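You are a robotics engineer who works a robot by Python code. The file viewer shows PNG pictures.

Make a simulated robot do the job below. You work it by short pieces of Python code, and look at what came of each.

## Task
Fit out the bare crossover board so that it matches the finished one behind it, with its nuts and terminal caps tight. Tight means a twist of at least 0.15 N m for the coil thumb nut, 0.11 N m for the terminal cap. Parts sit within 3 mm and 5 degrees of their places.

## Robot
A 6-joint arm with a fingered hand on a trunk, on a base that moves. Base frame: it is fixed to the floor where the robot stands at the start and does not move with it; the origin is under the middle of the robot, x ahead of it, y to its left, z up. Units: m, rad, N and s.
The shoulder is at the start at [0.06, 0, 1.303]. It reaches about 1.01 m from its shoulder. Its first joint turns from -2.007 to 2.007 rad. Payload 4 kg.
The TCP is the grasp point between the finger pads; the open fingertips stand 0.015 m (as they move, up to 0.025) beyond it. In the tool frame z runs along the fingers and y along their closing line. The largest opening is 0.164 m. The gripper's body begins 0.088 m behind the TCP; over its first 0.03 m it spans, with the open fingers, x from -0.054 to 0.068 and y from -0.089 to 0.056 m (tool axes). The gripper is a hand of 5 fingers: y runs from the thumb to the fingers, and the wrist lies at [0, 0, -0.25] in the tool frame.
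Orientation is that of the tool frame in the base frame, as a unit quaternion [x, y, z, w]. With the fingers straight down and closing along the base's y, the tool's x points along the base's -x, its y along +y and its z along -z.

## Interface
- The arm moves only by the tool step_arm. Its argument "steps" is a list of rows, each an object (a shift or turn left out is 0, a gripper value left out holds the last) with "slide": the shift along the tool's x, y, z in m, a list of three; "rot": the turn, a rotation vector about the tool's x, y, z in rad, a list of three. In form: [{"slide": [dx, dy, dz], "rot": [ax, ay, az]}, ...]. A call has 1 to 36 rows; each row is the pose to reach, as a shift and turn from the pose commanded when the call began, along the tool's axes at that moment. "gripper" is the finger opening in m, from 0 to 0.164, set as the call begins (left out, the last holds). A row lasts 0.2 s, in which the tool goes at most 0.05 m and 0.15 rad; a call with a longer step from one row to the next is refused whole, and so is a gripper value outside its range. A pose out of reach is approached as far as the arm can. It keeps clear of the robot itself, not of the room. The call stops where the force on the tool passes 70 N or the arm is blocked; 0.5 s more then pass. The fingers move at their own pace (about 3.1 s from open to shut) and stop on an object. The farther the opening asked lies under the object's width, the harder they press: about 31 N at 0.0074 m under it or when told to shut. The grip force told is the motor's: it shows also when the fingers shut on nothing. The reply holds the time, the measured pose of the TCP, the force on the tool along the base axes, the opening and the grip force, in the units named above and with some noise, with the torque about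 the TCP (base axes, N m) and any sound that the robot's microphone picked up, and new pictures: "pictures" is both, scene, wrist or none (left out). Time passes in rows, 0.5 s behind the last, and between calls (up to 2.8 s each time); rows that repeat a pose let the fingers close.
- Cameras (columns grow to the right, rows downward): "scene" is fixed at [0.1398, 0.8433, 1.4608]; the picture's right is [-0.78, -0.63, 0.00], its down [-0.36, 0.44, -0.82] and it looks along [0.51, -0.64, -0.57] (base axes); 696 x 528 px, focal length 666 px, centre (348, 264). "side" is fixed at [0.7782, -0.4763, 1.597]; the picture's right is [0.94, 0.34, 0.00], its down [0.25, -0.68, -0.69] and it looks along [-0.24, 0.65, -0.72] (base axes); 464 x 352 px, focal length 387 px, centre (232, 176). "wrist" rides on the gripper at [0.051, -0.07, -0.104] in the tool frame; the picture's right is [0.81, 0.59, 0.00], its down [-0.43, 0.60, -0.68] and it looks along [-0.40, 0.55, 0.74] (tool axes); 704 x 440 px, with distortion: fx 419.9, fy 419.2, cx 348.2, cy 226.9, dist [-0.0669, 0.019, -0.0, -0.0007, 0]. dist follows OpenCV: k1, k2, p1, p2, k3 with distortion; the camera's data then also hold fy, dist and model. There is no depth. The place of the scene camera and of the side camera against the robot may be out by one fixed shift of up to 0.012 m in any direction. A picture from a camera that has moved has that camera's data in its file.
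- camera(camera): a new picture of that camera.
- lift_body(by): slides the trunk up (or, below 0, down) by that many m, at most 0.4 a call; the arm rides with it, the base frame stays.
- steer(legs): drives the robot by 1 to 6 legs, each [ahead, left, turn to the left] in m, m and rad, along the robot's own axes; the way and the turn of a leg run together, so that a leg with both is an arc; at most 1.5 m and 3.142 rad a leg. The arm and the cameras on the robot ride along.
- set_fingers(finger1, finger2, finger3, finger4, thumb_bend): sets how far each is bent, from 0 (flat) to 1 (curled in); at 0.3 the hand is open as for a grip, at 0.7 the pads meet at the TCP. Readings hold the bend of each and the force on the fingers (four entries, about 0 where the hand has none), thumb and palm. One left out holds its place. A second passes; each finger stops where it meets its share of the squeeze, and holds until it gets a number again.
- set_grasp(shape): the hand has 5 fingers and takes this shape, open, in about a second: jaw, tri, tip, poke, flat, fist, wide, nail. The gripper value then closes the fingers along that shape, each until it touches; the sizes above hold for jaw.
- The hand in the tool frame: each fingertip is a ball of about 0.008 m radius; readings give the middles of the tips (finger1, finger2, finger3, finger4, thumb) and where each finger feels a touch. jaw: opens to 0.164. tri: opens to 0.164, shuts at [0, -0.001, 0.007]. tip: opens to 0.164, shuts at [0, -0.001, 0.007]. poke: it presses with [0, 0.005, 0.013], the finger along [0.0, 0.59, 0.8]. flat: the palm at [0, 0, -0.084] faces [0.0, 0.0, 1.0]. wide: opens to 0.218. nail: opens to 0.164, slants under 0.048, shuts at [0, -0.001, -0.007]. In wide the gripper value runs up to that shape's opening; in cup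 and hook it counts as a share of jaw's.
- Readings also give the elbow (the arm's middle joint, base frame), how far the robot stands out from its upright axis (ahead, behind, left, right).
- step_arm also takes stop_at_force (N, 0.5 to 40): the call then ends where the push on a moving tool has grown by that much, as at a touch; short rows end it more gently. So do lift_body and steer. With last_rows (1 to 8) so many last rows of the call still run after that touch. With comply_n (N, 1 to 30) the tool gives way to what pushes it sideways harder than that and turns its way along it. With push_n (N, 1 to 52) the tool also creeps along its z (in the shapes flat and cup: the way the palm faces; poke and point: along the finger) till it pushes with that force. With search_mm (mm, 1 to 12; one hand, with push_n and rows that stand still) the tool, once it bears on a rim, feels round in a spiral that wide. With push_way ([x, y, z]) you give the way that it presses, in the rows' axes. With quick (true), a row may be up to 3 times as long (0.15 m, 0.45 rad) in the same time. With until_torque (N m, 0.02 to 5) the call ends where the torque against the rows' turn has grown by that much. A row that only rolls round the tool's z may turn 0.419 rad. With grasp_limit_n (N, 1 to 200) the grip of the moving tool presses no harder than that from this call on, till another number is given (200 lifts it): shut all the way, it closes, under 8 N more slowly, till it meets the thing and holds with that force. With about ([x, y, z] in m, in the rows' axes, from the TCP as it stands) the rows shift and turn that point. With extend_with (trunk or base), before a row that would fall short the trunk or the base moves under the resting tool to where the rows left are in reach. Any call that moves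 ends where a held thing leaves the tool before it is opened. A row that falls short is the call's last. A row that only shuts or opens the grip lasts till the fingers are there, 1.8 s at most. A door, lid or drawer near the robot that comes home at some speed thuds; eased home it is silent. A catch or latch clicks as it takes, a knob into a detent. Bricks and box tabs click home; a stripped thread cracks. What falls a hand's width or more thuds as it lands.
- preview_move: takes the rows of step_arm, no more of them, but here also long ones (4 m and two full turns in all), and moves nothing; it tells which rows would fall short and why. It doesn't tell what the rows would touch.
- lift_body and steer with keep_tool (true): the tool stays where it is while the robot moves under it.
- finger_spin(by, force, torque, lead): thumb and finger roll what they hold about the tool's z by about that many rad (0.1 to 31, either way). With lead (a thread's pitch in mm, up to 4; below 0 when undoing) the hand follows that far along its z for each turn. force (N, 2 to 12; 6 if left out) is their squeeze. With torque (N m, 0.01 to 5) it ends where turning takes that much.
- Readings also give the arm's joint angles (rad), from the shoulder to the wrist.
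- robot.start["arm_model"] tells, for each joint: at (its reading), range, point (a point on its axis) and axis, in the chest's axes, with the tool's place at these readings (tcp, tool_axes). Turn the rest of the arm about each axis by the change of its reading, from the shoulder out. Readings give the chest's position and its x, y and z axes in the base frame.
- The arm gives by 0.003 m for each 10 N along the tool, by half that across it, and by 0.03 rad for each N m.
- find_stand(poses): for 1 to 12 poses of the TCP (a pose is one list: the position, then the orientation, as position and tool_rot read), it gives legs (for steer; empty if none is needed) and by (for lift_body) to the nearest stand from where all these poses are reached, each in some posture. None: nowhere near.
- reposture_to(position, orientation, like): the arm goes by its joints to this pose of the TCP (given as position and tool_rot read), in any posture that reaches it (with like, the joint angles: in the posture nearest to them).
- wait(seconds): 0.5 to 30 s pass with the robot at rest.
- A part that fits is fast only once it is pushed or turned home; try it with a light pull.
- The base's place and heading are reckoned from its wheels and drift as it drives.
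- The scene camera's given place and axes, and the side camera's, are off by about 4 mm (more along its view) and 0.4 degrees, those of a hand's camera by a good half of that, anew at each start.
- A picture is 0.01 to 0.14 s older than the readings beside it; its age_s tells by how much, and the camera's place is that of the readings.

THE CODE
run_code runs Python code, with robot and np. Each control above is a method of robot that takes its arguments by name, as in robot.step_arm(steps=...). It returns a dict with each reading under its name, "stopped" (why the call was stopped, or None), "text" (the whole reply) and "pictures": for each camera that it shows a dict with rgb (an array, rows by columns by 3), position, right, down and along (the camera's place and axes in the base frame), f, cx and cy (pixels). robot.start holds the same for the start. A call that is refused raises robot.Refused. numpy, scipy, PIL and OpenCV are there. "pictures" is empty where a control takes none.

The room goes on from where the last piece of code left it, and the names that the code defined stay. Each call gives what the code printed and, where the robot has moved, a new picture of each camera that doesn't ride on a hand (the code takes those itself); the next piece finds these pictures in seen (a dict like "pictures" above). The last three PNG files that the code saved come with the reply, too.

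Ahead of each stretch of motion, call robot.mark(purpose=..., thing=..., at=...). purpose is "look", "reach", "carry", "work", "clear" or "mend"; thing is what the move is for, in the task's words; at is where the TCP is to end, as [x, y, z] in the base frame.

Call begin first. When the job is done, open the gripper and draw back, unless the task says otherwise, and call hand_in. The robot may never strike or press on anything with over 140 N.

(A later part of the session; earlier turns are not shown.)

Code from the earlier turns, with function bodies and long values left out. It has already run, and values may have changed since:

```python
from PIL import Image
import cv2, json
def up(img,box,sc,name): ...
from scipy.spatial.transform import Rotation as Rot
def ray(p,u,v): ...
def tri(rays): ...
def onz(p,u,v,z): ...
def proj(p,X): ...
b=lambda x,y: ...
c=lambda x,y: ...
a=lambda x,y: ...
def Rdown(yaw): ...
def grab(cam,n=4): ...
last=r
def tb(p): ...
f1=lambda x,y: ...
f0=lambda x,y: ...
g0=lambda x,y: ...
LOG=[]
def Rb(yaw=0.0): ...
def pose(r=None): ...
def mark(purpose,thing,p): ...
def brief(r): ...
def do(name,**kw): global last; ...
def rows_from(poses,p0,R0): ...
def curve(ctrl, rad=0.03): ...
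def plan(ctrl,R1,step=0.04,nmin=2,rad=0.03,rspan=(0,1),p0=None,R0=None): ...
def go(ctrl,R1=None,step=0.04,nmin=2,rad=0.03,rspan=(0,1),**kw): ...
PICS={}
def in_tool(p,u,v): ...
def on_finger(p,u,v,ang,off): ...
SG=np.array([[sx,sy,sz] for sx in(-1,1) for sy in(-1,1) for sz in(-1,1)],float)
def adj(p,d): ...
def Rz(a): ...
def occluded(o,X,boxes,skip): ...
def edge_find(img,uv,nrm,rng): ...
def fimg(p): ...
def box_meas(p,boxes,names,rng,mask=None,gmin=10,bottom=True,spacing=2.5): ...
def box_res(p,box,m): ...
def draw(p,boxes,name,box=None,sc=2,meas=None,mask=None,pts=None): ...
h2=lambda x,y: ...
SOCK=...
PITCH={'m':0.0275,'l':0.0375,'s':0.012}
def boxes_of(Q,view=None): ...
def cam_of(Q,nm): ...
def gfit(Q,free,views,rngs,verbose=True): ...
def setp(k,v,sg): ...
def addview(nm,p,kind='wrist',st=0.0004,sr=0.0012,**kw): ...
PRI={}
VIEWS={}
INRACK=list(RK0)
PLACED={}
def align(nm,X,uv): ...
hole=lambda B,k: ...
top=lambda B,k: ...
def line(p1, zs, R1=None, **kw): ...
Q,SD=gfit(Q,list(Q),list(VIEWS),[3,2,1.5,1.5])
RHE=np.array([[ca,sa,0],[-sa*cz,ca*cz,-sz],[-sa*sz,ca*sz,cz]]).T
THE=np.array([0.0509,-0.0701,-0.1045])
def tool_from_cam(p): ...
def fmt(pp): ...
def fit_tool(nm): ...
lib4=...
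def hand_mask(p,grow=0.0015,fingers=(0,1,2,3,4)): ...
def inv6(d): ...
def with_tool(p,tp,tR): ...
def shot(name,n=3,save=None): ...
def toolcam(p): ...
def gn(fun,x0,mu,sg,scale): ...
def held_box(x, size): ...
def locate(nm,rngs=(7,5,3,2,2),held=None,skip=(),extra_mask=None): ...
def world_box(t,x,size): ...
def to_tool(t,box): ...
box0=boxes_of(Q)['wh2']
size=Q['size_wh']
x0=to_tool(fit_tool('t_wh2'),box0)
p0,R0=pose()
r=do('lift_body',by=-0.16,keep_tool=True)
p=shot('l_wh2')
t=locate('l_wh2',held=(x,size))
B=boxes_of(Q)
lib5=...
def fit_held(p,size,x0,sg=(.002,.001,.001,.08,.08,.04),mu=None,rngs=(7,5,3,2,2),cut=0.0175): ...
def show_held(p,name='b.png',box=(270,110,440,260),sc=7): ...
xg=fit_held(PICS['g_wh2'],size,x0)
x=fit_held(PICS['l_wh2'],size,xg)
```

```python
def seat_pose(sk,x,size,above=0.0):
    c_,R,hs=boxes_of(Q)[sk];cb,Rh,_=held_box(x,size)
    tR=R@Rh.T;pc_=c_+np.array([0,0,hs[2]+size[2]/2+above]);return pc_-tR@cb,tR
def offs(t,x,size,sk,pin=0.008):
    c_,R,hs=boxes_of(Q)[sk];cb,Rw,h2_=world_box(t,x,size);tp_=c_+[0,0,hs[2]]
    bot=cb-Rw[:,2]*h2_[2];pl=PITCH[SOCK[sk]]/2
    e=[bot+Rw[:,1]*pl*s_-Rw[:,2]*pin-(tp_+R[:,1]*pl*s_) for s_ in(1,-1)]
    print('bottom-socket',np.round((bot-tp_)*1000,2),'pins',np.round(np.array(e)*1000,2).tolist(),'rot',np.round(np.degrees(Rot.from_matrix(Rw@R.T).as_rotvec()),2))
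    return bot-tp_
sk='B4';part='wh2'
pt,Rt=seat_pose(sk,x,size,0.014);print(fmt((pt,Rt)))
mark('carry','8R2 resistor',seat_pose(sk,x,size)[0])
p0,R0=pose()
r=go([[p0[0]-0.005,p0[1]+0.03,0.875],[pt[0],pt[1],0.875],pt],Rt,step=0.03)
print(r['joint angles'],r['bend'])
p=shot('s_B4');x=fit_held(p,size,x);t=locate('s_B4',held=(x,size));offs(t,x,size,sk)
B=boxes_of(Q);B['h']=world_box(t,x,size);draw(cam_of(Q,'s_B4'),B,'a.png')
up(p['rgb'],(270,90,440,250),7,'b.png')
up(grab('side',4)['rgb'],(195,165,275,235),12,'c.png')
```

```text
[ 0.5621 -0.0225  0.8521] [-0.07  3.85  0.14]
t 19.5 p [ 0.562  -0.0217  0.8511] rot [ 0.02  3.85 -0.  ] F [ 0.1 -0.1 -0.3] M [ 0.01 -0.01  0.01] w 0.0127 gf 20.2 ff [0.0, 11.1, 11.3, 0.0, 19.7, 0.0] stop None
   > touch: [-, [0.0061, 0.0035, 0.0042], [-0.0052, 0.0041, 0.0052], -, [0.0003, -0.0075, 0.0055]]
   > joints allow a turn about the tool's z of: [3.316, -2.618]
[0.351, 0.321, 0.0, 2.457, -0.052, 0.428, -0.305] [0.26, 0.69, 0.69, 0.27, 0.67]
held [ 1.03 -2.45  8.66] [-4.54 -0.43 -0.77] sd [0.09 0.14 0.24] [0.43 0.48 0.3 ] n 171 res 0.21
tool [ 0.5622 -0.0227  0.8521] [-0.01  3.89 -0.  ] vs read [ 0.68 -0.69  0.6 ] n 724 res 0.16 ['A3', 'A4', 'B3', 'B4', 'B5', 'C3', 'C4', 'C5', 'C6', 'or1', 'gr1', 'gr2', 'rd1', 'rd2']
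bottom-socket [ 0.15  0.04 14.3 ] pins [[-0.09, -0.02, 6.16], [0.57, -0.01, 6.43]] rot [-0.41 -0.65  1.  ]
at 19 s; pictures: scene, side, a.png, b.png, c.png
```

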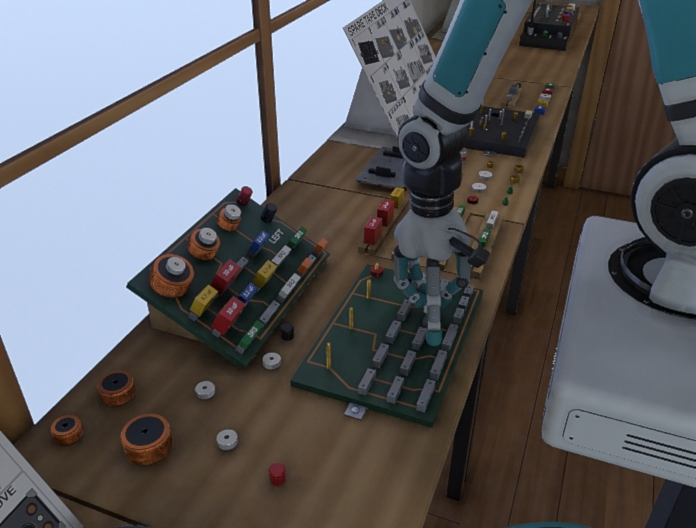

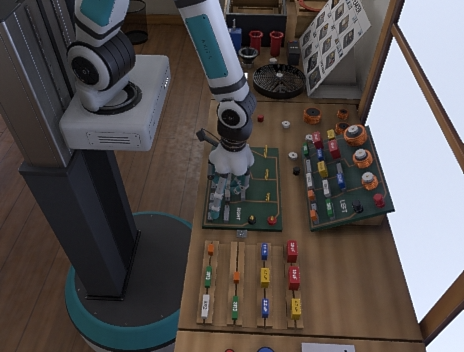

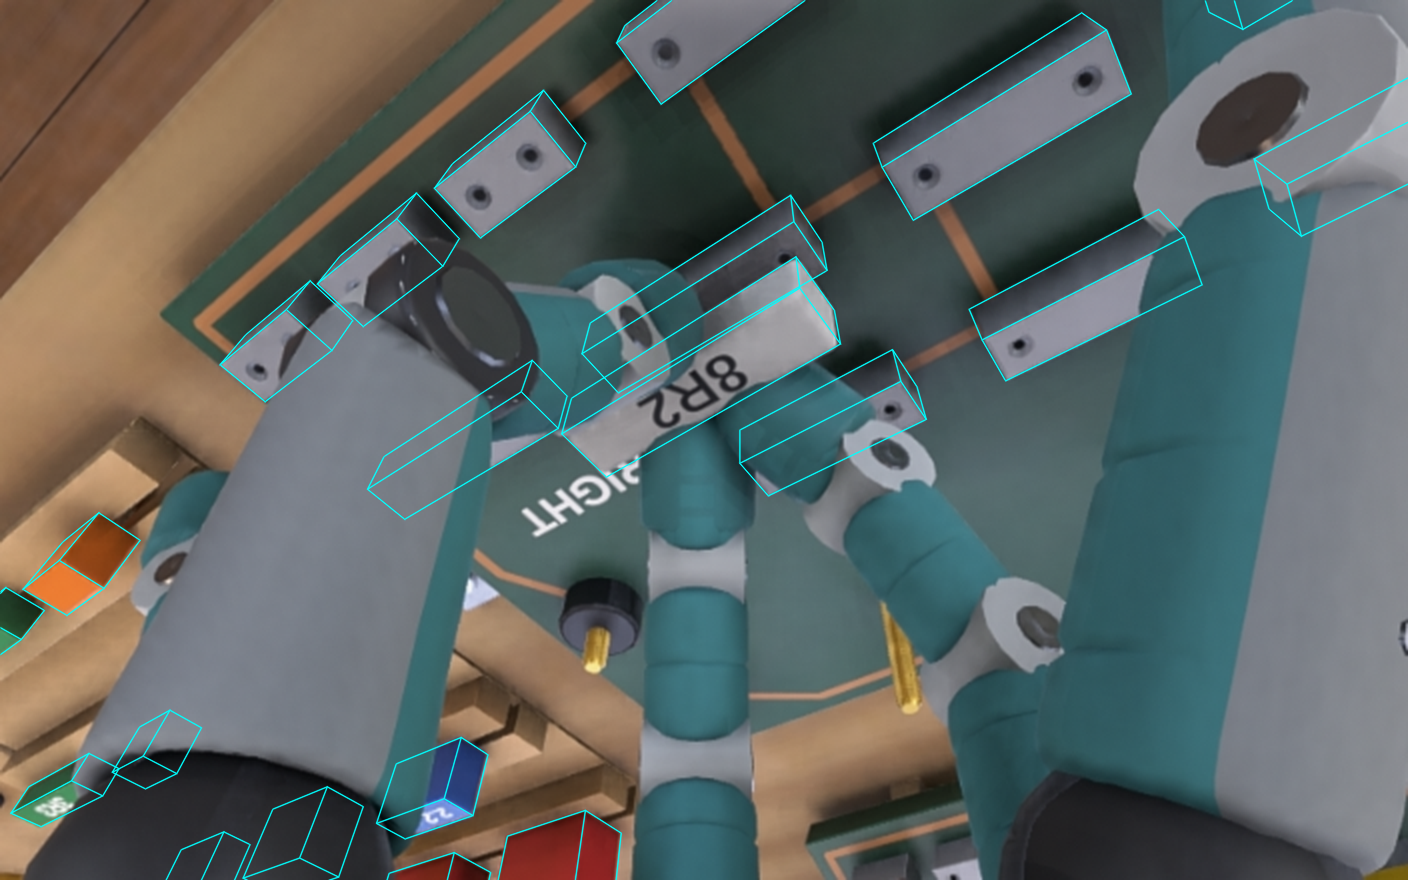

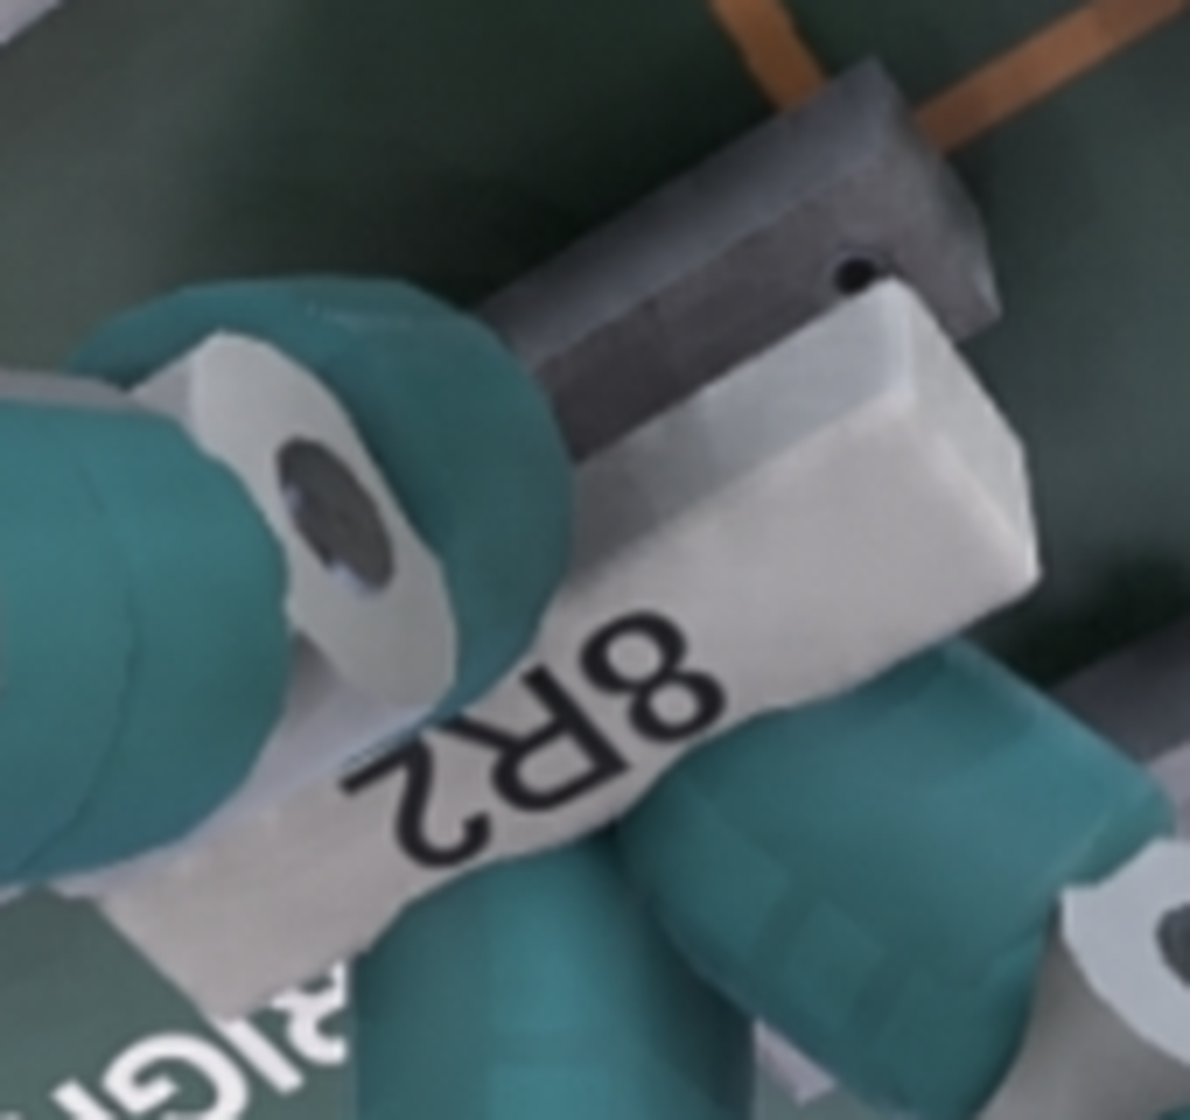

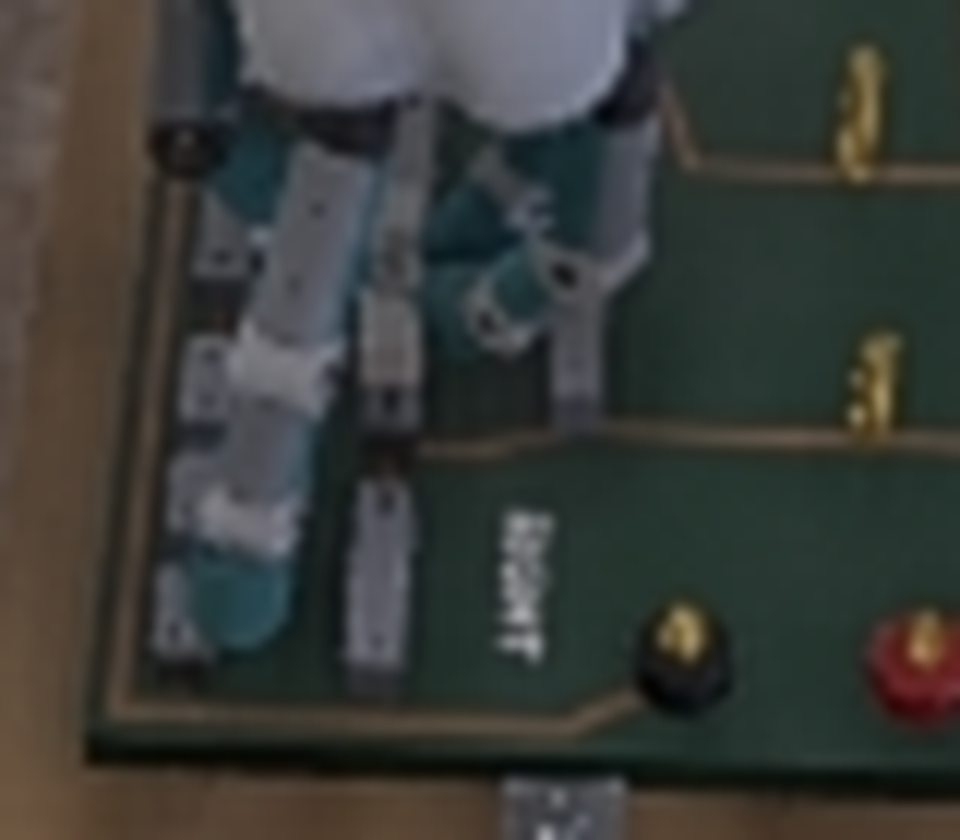

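```python
def rel(t,poses,**kw): return do('step_arm',steps=rows_from(poses,t[0],t[1]),**kw)
xm=(x+PICS['l_wh2']['held'][0])/2
ps,Rs=seat_pose(sk,xm,size)
mark('work','8R2 resistor',ps)
r=rel(t,[(ps+[0,0,dz],Rs) for dz in(0.012,0.0095,0.008,0.0065,0.005,0.0035,0.002,0.0005,-0.001,-0.002)],stop_at_force=4)
print(r['fingertips'])
p=shot('i_B4');x=fit_held(p,size,xm);t=locate('i_B4',held=(x,size));offs(t,x,size,sk)
up(p['rgb'],(270,90,440,250),7,'b.png')
```

```text
t 21.2 p [ 0.5601 -0.0229  0.8444] rot [ 0.02  3.85 -0.  ] F [ 0.7 -0.  -1.4] M [-0.01 -0.03 -0.01] w 0.0127 gf 20.3 ff [0.1, 12.3, 12.5, 0.0, 19.5, 0.0] stop stopped in row 6: the force on the tool changed by as much as was asked; the commanded pose now lies on the row's line, as far along as the tool got
   > touch: [-, [0.0053, 0.0039, 0.0058], [-0.0065, 0.0042, 0.0055], -, [0.0001, -0.0077, 0.0065]]
   > joints allow a turn about the tool's z of: [3.316, -2.618]
   > stopped in row 6: the force on the tool changed by as much as was asked; the commanded pose now lies on the row's line, as far along as the tool got
[[0.0898, -0.0286, 0.0052], [0.0075, 0.0092, 0.0055], [-0.0068, 0.0084, 0.0058], [-0.0896, -0.0291, 0.005], [0.0005, -0.0132, 0.0067]]
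held [ 0.95 -2.64  8.74] [-5.78 -0.32  0.41] sd [0.08 0.14 0.23] [0.41 0.45 0.3 ] n 164 res 0.14
tool [ 0.5618 -0.023   0.8446] [0.03 3.85 0.03] vs read [ 0.9   0.06 -0.55] n 710 res 0.18 ['A3', 'A4', 'B3', 'B4', 'B5', 'C3', 'C4', 'C5', 'C6', 'or1', 'gr1', 'rd1']
bottom-socket [-0.29 -0.3   6.72] pins [[0.03, -0.34, -1.38], [-0.07, -0.34, -1.18]] rot [-0.3  -1.93 -0.15]
at 21 s; pictures: scene, side, b.png
```

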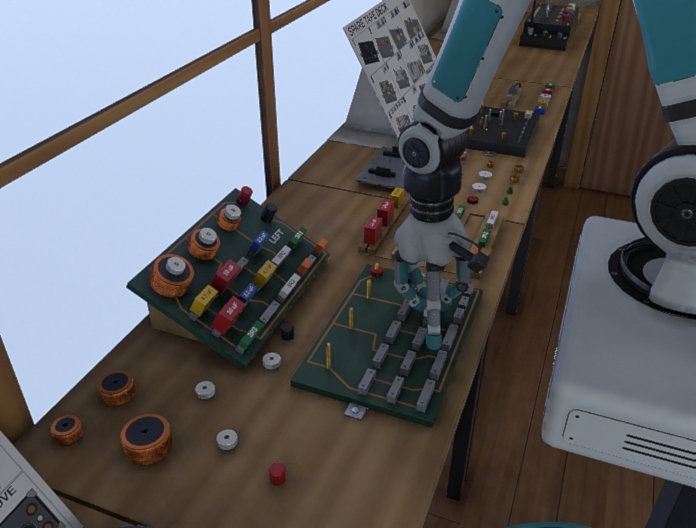

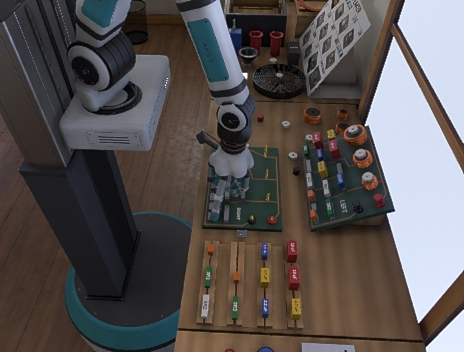

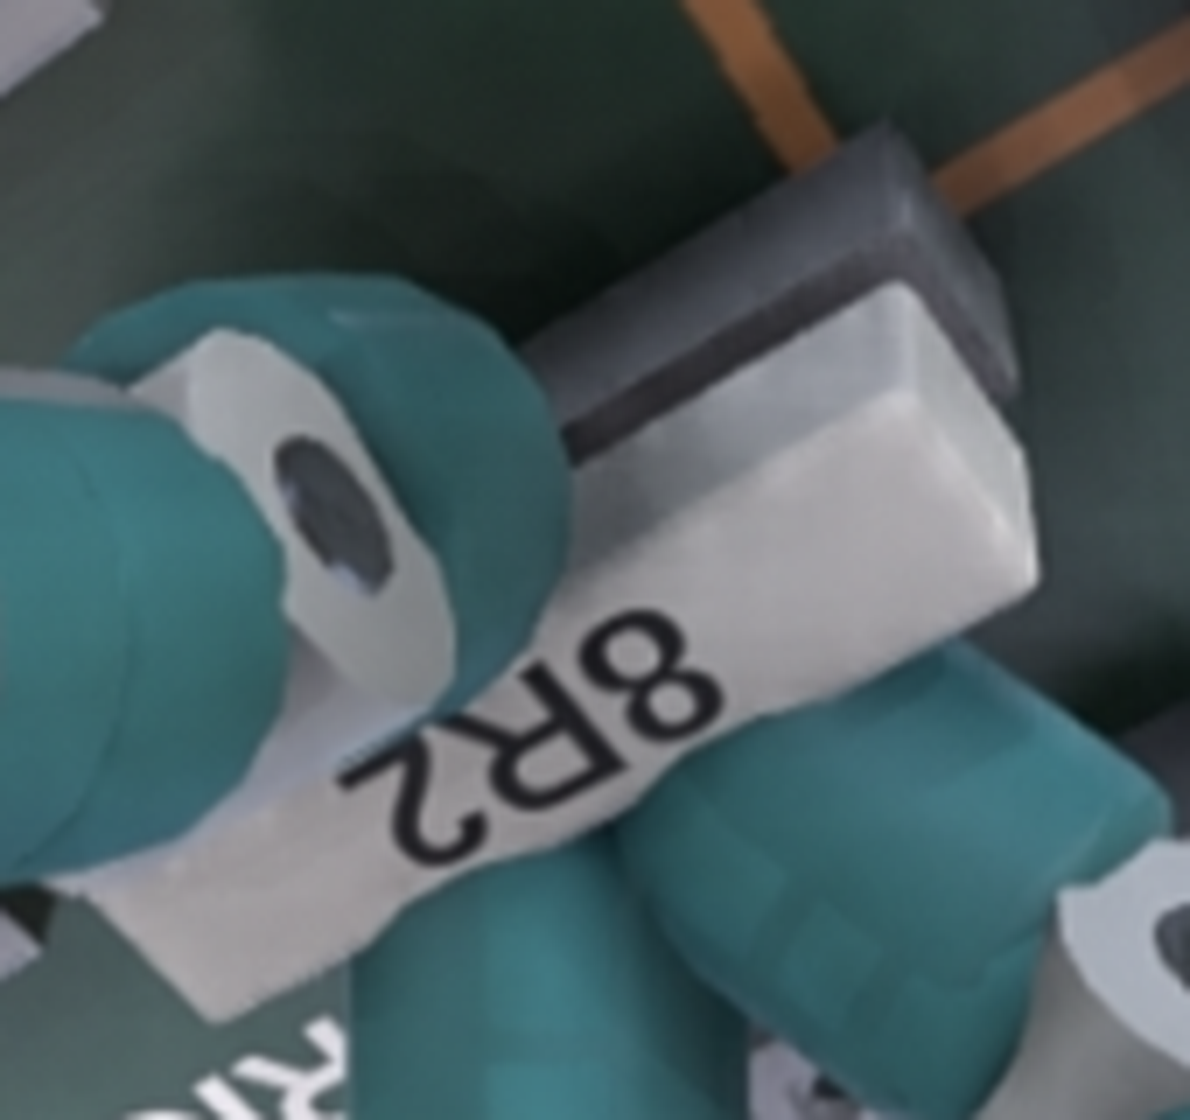

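```python
def press(t,N,n=6,**kw):
    way=t[1].T@np.array([0,0,-1.])
    return do('step_arm',steps=[{'slide':[0,0,0]}]*n,push_n=N,push_way=[float(v) for v in way],**kw)
r=press(t,14,6)
print(r['fingertips'])
p=shot('j_B4');x=fit_held(p,size,x);t=locate('j_B4',held=(x,size));offs(t,x,size,sk)
up(p['rgb'],(270,90,440,250),7,'b.png')
```

```text
t 22.8 p [ 0.5624 -0.0223  0.8368] rot [ 0.09  3.76 -0.  ] F [ 2.2 -0.7  9.1] M [-0.02 -0.04  0.  ] w 0.0128 gf 20.3 ff [0.0, 12.6, 13.3, 0.1, 20.3, 0.1] stop None
   > mean force: [1.09, 0.56, 7.17]
   > touch: [-, [0.0062, 0.0046, 0.0054], [-0.0071, 0.0041, 0.0055], -, [-0.0003, -0.0081, 0.0059]]
   > joints allow a turn about the tool's z of: [3.316, -2.618]
   > heard: snap
[[0.0898, -0.0286, 0.0052], [0.0075, 0.0092, 0.0055], [-0.0068, 0.0084, 0.0058], [-0.0896, -0.0291, 0.005], [0.0005, -0.0132, 0.0067]]
held [ 0.81 -2.87  8.17] [-5.49 -0.79  0.71] sd [0.08 0.14 0.22] [0.4  0.43 0.26] n 162 res 0.13
tool [ 0.5622 -0.0227  0.8379] [-0.04  3.75  0.06] vs read [-0.08 -0.34  0.49] n 652 res 0.18 ['A3', 'A4', 'B3', 'B4', 'B5', 'C3', 'C4', 'C6', 'or1', 'rd1']
bottom-socket [-0.11 -0.28  0.63] pins [[0.27, -0.4, -7.64], [0.0, -0.4, -7.09]] rot [-0.85 -1.74 -0.4 ]
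at 23 s; pictures: scene, side, b.png
```

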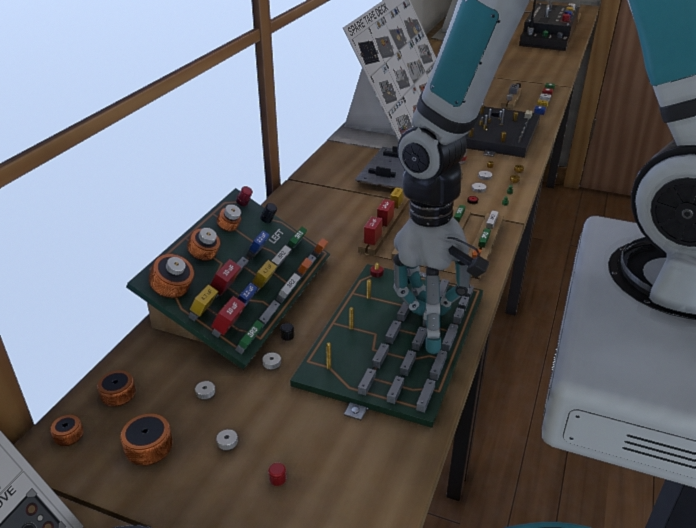

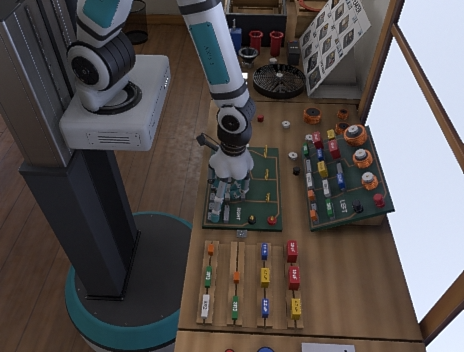

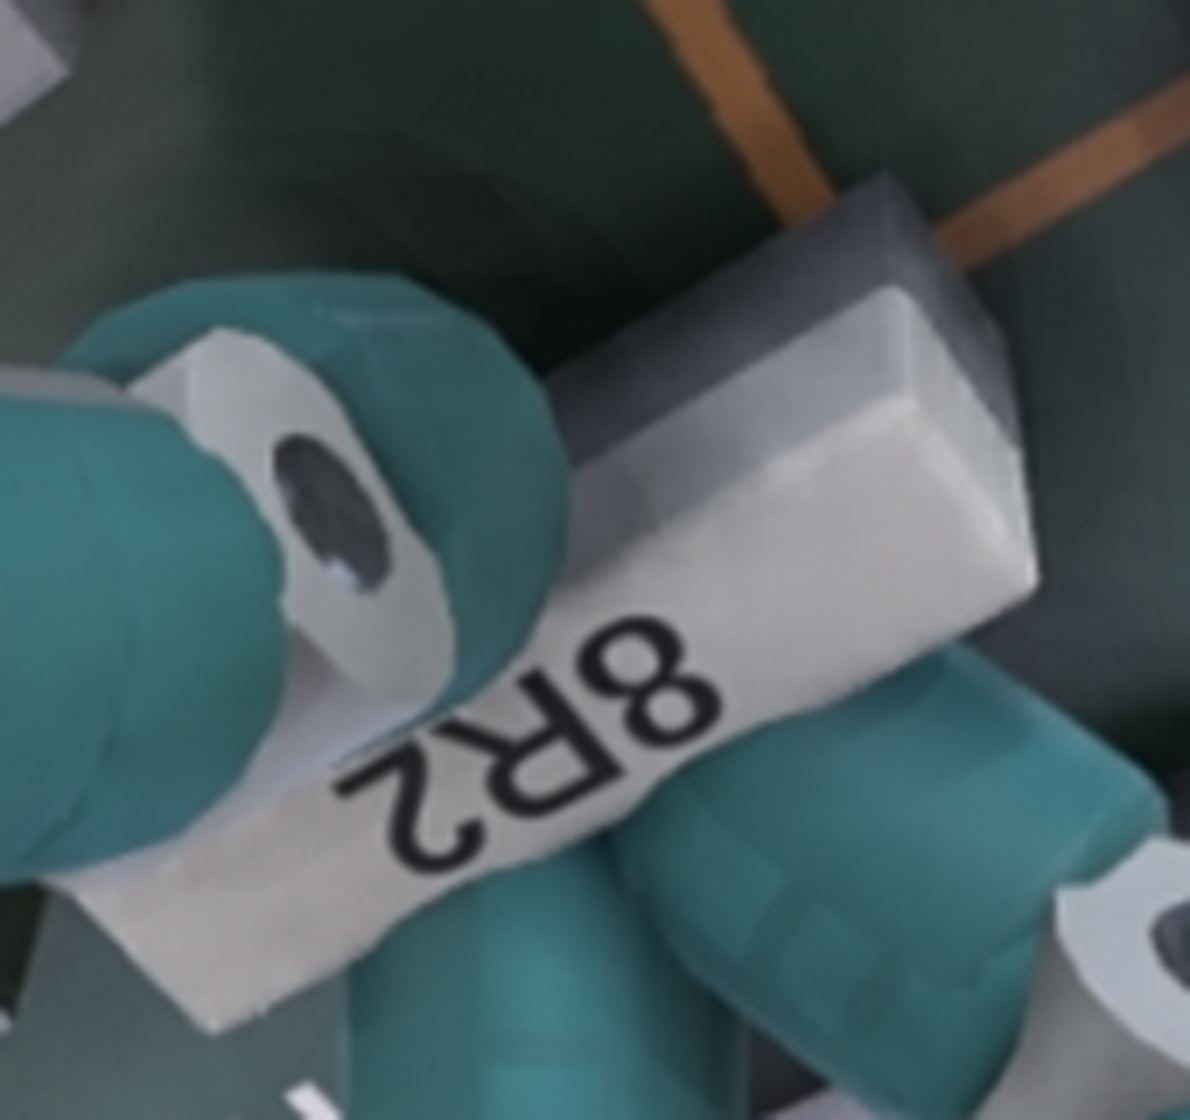

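```python
def up_rows(t,dzs): return [{'slide':[float(v) for v in t[1].T@np.array([0,0,dz])]} for dz in dzs]
r=do('step_arm',steps=up_rows(t,[0.002,0.0038,0.0038,0.0038]))
p=shot('k_B4');x=fit_held(p,size,x);t=locate('k_B4',held=(x,size));offs(t,x,size,sk)
```

```text
t 23.6 p [ 0.5614 -0.0215  0.8387] rot [ 0.11  3.92 -0.  ] F [ 2.3  1.3 -0.3] M [-0.03 -0.05 -0.03] w 0.0122 gf 20.2 ff [0.0, 12.0, 13.1, 0.0, 19.1, 0.0] stop None
   > mean force: [1.99, 1.96, -0.5]
   > touch: [-, [0.0054, 0.0033, 0.0063], [-0.0065, 0.0042, 0.0064], -, [0.0006, -0.008, 0.0057]]
   > joints allow a turn about the tool's z of: [3.316, -2.618]
held [ 0.97 -2.8   8.8 ] [-5.6  -0.95  0.82] sd [0.09 0.14 0.23] [0.44 0.46 0.28] n 159 res 0.11
tool [ 0.5622 -0.0228  0.8387] [0.02 3.86 0.04] vs read [ 0.57 -0.8   0.03] n 654 res 0.18 ['A3', 'A4', 'B3', 'B4', 'B5', 'C3', 'C4', 'C6', 'or1', 'rd1']
bottom-socket [-0.16 -0.23  0.73] pins [[0.26, -0.37, -7.58], [-0.09, -0.36, -6.96]] rot [-0.96 -1.74 -0.53]
at 24 s; pictures: scene, side
```

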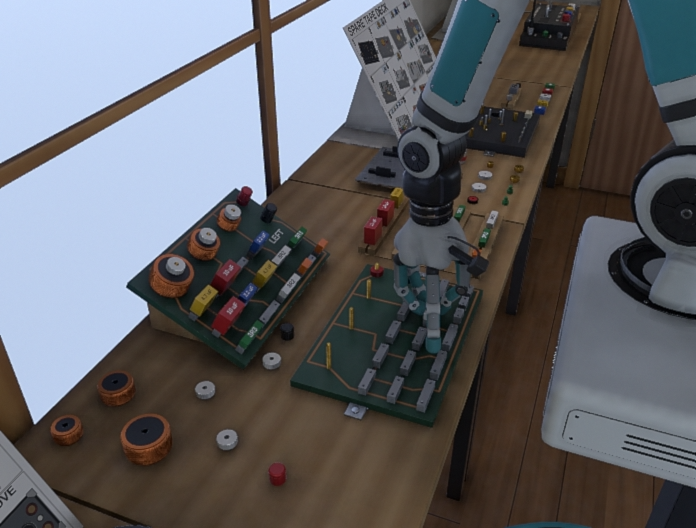

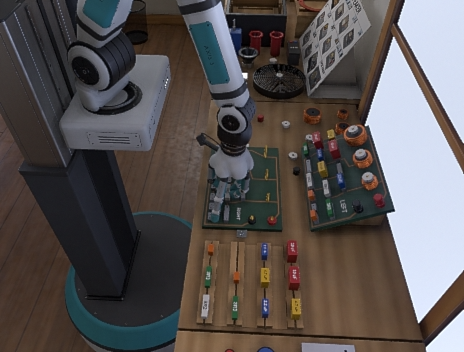

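```python
r=do('step_arm',steps=up_rows(t,[0.0012,0.0012,0.0012]))
p=shot('k_B4');x=fit_held(p,size,x);t=locate('k_B4',held=(x,size));offs(t,x,size,sk)
Q,SD=gfit(Q,list(Q),[v for v in VIEWS if v not in('g_wh2','i_B4','j_B4','k_B4','h_wh2')],[1.5,1.5])
for k in ['he','board','rackz','sockwh','p_gr1','p_gr2','sv_B4','sv_B5']: print(k,Q[k],SD[k])
```

```text
t 24.5 p [ 0.5614 -0.0215  0.8389] rot [ 0.11  3.92 -0.  ] F [ 2.2  1.8 -1.2] M [ 0.04 -0.07  0.01] w 0.0123 gf 19.9 ff [0.0, 12.2, 12.0, 0.0, 18.9, 0.0] stop None
   > mean force: [1.12, 1.15, -1.34]
   > touch: [-, [0.0069, 0.0035, 0.006], [-0.0062, 0.005, 0.0058], -, [0.0002, -0.0082, 0.0056]]
   > joints allow a turn about the tool's z of: [3.316, -2.618]
held [ 1.   -2.9   8.84] [-5.62 -0.55  0.61] sd [0.08 0.14 0.23] [0.4  0.42 0.25] n 156 res 0.08
tool [ 0.5622 -0.0229  0.8388] [0.01 3.87 0.03] vs read [ 0.61 -0.79 -0.  ] n 658 res 0.19 ['A3', 'A4', 'B3', 'B4', 'B5', 'C3', 'C4', 'C6', 'or1', 'rd1']
bottom-socket [-0.19 -0.18  0.86] pins [[0.17, -0.26, -7.32], [-0.05, -0.25, -6.96]] rot [-0.56 -1.75 -0.34]
rng 1.5 {'w0': (703, 0.17), 'w1': (379, 0.09), 'over1': (535, 0.12), 's0': (280, 0.1), 'd0': (77, 0.14), 'h_wh2b': (561, 0.13), 't_wh2': (633, 0.14), 'l_wh2': (414, 0.13), 's_B4': (733, 0.08)}
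rng 1.5 {'w0': (702, 0.17), 'w1': (380, 0.1), 'over1': (534, 0.12), 's0': (293, 0.11), 'd0': (77, 0.14), 'h_wh2b': (561, 0.13), 't_wh2': (636, 0.14), 'l_wh2': (418, 0.13), 's_B4': (729, 0.08)}
he [-0.0005 -0.0013 -0.0001 -0.0035  0.0023 -0.0033] [0.0005 0.0005 0.0005 0.0012 0.0018 0.0018]
board [ 0.559   0.     -0.0024  0.824 ] [0.0006 0.     0.0022 0.0005]
rackz [0.8152] [0.0004]
sockwh [0.0111 0.0117] [0.     0.0001]
p_gr1 [ 0.5281 -0.2628 -0.003 ] [0.0005 0.0005 0.0029]
p_gr2 [ 0.5897 -0.3303  0.0037] [0.0007 0.0014 0.0137]
sv_B4 [-0.0217] [0.0005]
sv_B5 [-0.0855] [0.0006]
at 25 s; pictures: scene, side
```

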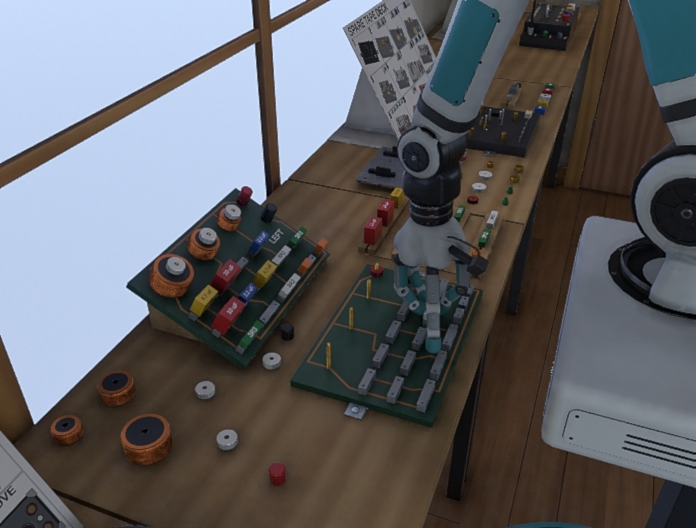

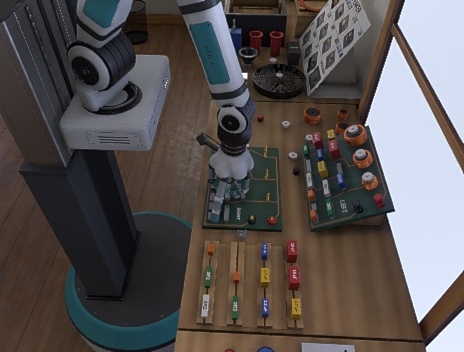

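```python
lib6=r'''
NAME={'wh':'8R2 resistor','gr':'3R3 resistor','or':'orange link','bl':'2.2 uF capacitor','ye':'4.7 uF capacitor','rd':'10 uF capacitor'}
GZ={'wh':0.8305,'gr':0.8305,'or':0.8320,'bl':0.8350,'ye':0.8400,'rd':0.8475}
def opening(k): return float(Q['size_'+k[:2]][0]+0.0125)
def grasp_pose(k):
    u,v,yaw=Q['p_'+k];return np.array([u+0.0022,v,GZ[k[:2]]]),Rb(np.clip(yaw,-0.02,0.02))
def leave_and_reach(prev,k,zt=0.878):
    p0,R0=pose();pg,Rg=grasp_pose(k);top=Q['rackz'][0]+Q['size_'+k[:2]][2];ph=np.array([pg[0],pg[1],top+0.023])
    mark('clear',NAME[prev[:2]],p0+[0,0,0.02])
    do('step_arm',steps=[{'slide':[0,0,0]}],gripper=max(opening(prev),0.0))
    mark('reach',NAME[k[:2]],pg)
    zt=max(zt,p0[2]+0.03,ph[2]+0.015)
    kw={'gripper':opening(k)} if abs(opening(k)-opening(prev))>0.003 else {}
    r=go([[p0[0],p0[1],zt],[ph[0],ph[1],zt],ph],Rg,step=0.035,rspan=(0.1,0.9),**kw)
    return look_rack(k)
def look_rack(k):
    nm='h_'+k;p=shot(nm);t=locate(nm);pc=cam_of(Q,nm);old=Q['p_'+k].copy()
    for rng in(4,2.5,2):
        B=boxes_of(Q);m=box_meas(pc,B,[k],rng,VIEWS[nm]['mask'],gmin=6,spacing=1.5).get(k)
        if m is None: break
        f=lambda y:box_res(pc,(np.r_[y[:2],B[k][0][2]],Rz(y[2]),B[k][2]),m)
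        Q['p_'+k],sd,res=gn(f,Q['p_'+k],old,np.array([.002,.002,.02]),0.3*rng)
    print(k,Q['p_'+k],'was',old,'n',0 if m is None else len(m[0]),'tips',last['fingertips'][1],last['fingertips'][4],last['bend'])
    draw(pc,boxes_of(Q),'a.png');return t
def pick(k,t,N=20):
    pg,Rg=grasp_pose(k);dz=t[0][2]-pg[2]
    fr=[0.12,0.35,0.6,0.8,0.93,1.0]
    r=rel(t,[(np.array([pg[0],pg[1],t[0][2]-dz*f_]),Rg) for f_ in fr],stop_at_force=4)
    if r['stopped']: print('STOPPED on the way down');return None
    r=do('step_arm',steps=[{'slide':[0,0,0]}],gripper=0.0,grasp_limit_n=N);print(r['bend'],r['fingertips'])
    box0=boxes_of(Q)[k];INRACK.remove(k);size=Q['size_'+k[:2]]
    p=shot('g_'+k);x0=to_tool((pg,Rg),box0);x=fit_held(p,size,x0);t=locate('g_'+k,held=(x,size));show_held(p,'b.png');return x,t
def carry(k,sk,x,t,zt=0.878,above=0.016):
    size=Q['size_'+k[:2]];xl=x.copy();xl[3:]*=0.5
    pt,Rt=seat_pose(sk,xl,size,above);mark('carry',NAME[k[:2]],seat_pose(sk,xl,size)[0])
    p0,R0=t;zt=max(zt,pt[2]+0.015)
    rows=plan([[p0[0],p0[1],zt],[pt[0],pt[1],zt],pt],Rt,step=0.035,rad=0.022,rspan=(0.2,0.9),p0=p0,R0=R0)
    r=do('step_arm',steps=rows);print(r['bend'])
    nm='s_'+sk;p=shot(nm);x=fit_held(p,size,x);t=locate(nm,held=(x,size));offs(t,x,size,sk)
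    B=boxes_of(Q);B['h']=world_box(t,x,size);draw(cam_of(Q,nm),B,'a.png');show_held(p,'b.png');return x,t
def state(nm,k,sk,x):
    size=Q['size_'+k[:2]];p=shot(nm);x=fit_held(p,size,x,rngs=(5,3,2,2));t=locate(nm,held=(x,size));o=offs(t,x,size,sk);del VIEWS[nm];return x,t,o
'''
open('lib6.py','w').write(lib6);exec(lib6)
for v in('g_wh2','i_B4','j_B4','k_B4','h_wh2'): VIEWS.pop(v,None)
PLACED['wh2']='B4'
t=leave_and_reach('wh2','gr1')
up(grab('scene',4)['rgb'],(350,240,490,350),8,'c.png')
```

```text
t 26.8 p [ 0.5608 -0.023   0.8388] rot [ 0.11  3.92 -0.  ] F [0.1 0.5 0.2] M [ 0.05  0.03 -0.02] w 0.0237 gf 0.1 ff [0.0, 0.0, 0.0, 0.0, 0.1, 0.0] stop None
   > mean force: [0.49, 0.66, 0.05]
   > joints allow a turn about the tool's z of: [3.316, -2.618]
t 29.8 p [ 0.5282 -0.2624  0.848 ] rot [ 0.05  0.32 -0.41] F [ 0.6 -0.6  0. ] M [-0.02  0.04 -0.01] w 0.0237 gf 0.0 ff [0.0, 0.0, 0.0, 0.1, 0.1, 0.1] stop None
   > joints allow a turn about the tool's z of: [3.84, -2.094]
tool [ 0.5296 -0.2627  0.8485] [ 0.14  0.37 -0.47] vs read [ 0.73 -0.18  0.07] n 468 res 0.21 ['or1', 'gr1', 'wh1', 'or2', 'gr2', 'ye1', 'bl2', 'ye2']
gr1 [ 0.528  -0.2628 -0.0054] was [ 0.5281 -0.2628 -0.003 ] n 180 tips [0.0118, 0.0159, 0.007] [0.0004, -0.0204, 0.0064] [0.0, 0.64, 0.64, 0.0, 0.64]
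at 30 s; pictures: scene, side, a.png, c.png
```

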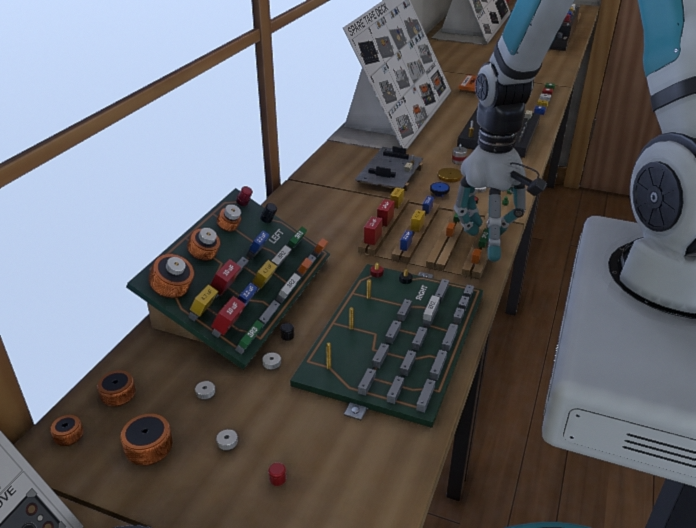

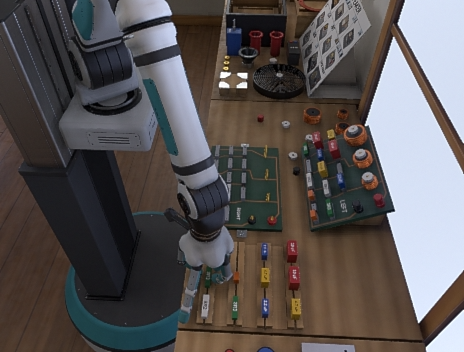

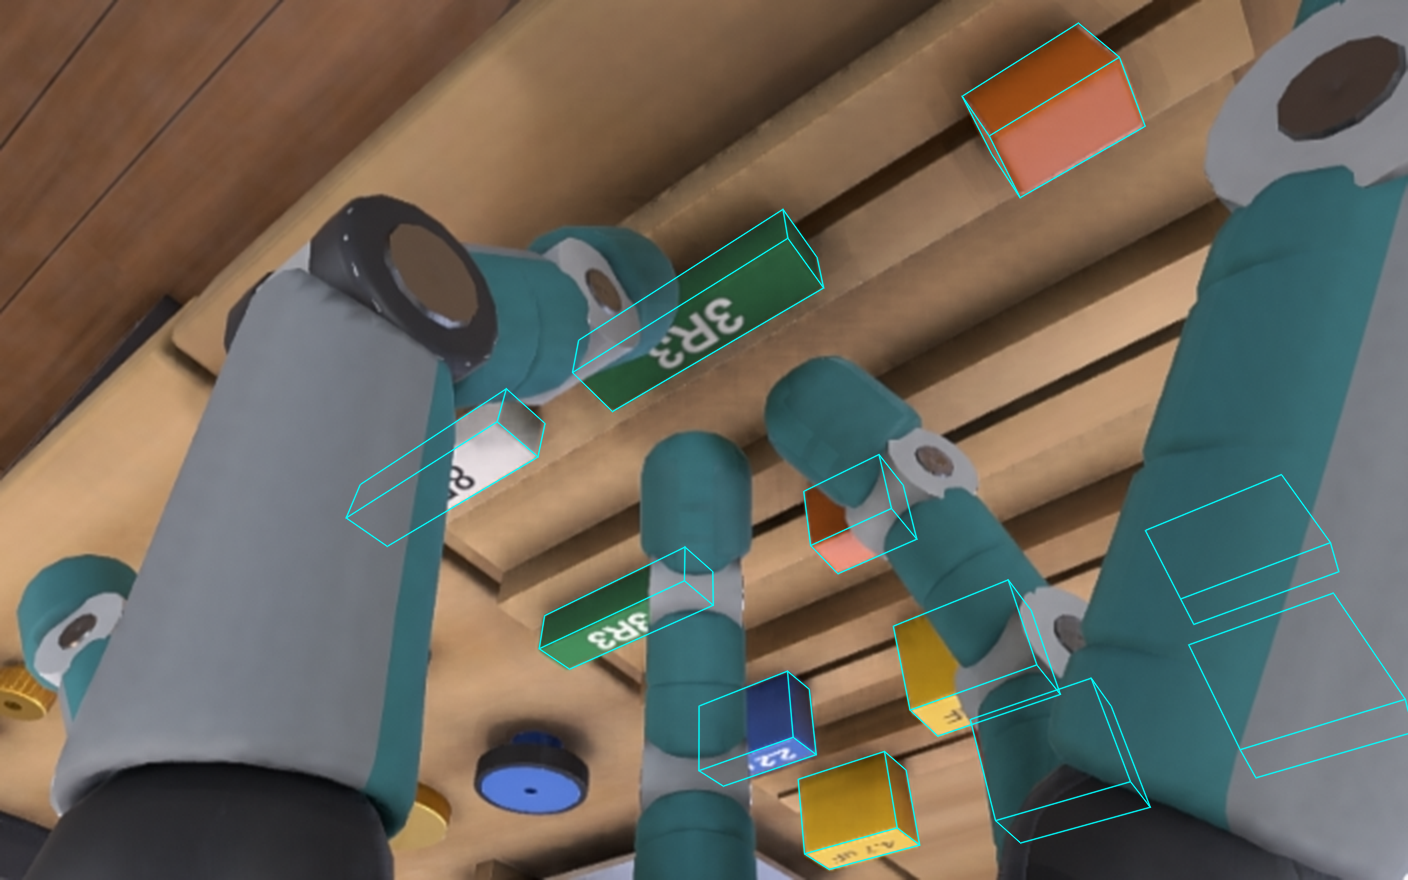

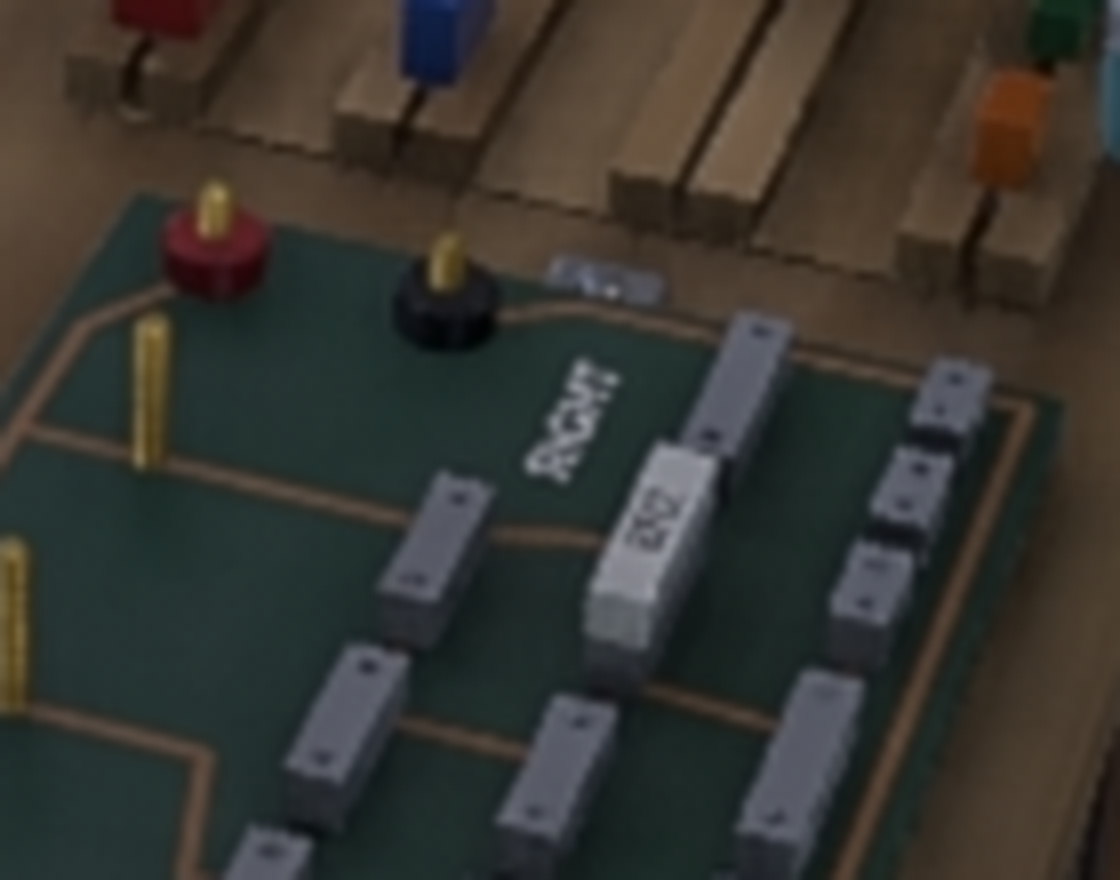

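```python
k,sk='gr1','B5'
res=pick(k,t)
if res:
    x,t=res
    x,t=carry(k,sk,x,t)
```

```text
t 31.5 p [ 0.531  -0.2635  0.8306] rot [-0.12 -0.23 -0.41] F [0.4 0.6 0. ] M [ 0.   -0.03  0.01] w 0.0236 gf 0.1 ff [0.0, 0.8, 0.0, 0.0, 0.1, 0.1] stop None
   > touch: [-, [0.0128, 0.0135, 0.0162], -, -, -]
   > joints allow a turn about the tool's z of: [3.84, -2.094]
t 33.2 p [ 0.5301 -0.2633  0.8295] rot [-0.12 -0.23 -0.41] F [-0.5 -0.5  0.8] M [ 0.   -0.03 -0.04] w 0.0109 gf 20.3 ff [0.0, 11.7, 11.1, 0.0, 18.9, 0.0] stop None
   > mean force: [-0.05, 0.03, 0.53]
   > touch: [-, [0.0052, 0.0047, 0.0055], [-0.0047, 0.0053, 0.0058], -, [0.0002, -0.0078, 0.006]]
   > joints allow a turn about the tool's z of: [3.84, -2.094]
[0.17, 0.69, 0.69, 0.16, 0.67] [[0.099, -0.0318, -0.0003], [0.0071, 0.01, 0.0064], [-0.0059, 0.0098, 0.0063], [-0.1007, -0.0332, -0.0007], [0.0, -0.0121, 0.0057]]
held [ 0.52 -1.71  9.75] [ 3.19 -1.27  0.01] sd [0.13 0.22 0.34] [0.68 0.63 0.43] n 161 res 0.15
tool [ 0.5305 -0.2622  0.8308] [-0.05 -0.25 -0.49] vs read [1.05 0.45 0.26] n 323 res 0.24 ['or1', 'or2', 'gr2', 'ye1', 'bl2', 'ye2']
t 35.6 p [ 0.5596 -0.0855  0.855 ] rot [ 0.63 -1.24 -0.09] F [0.2 0.  0. ] M [0.   0.01 0.  ] w 0.0108 gf 20.5 ff [0.1, 11.8, 11.6, 0.0, 19.7, 0.0] stop None
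   > touch: [-, [0.0061, 0.0051, 0.0063], [-0.0061, 0.0045, 0.0058], -, [0.0009, -0.0075, 0.0058]]
   > joints allow a turn about the tool's z of: [3.665, -2.269]
[0.17, 0.69, 0.69, 0.18, 0.67]
held [ 0.5  -1.22 10.86] [14.39 -4.85  3.89] sd [0.5  0.32 0.5 ] [0.55 1.46 1.29] n 111 res 0.1
tool [ 0.5594 -0.0863  0.8557] [ 0.57 -1.2  -0.07] vs read [-0.07 -0.29  0.08] n 799 res 0.15 ['A3', 'A4', 'B4', 'B5', 'C5', 'C6', 'or1', 'wh1', 'bl1', 'rd2', 'ye2', 'wh2']
bottom-socket [-1.65 -0.6  15.68] pins [[-2.43, -1.21, 6.39], [-4.57, -1.02, 9.43]] rot [-4.22 13.22 -3.8 ]
at 36 s; pictures: scene, side, a.png, b.png
```

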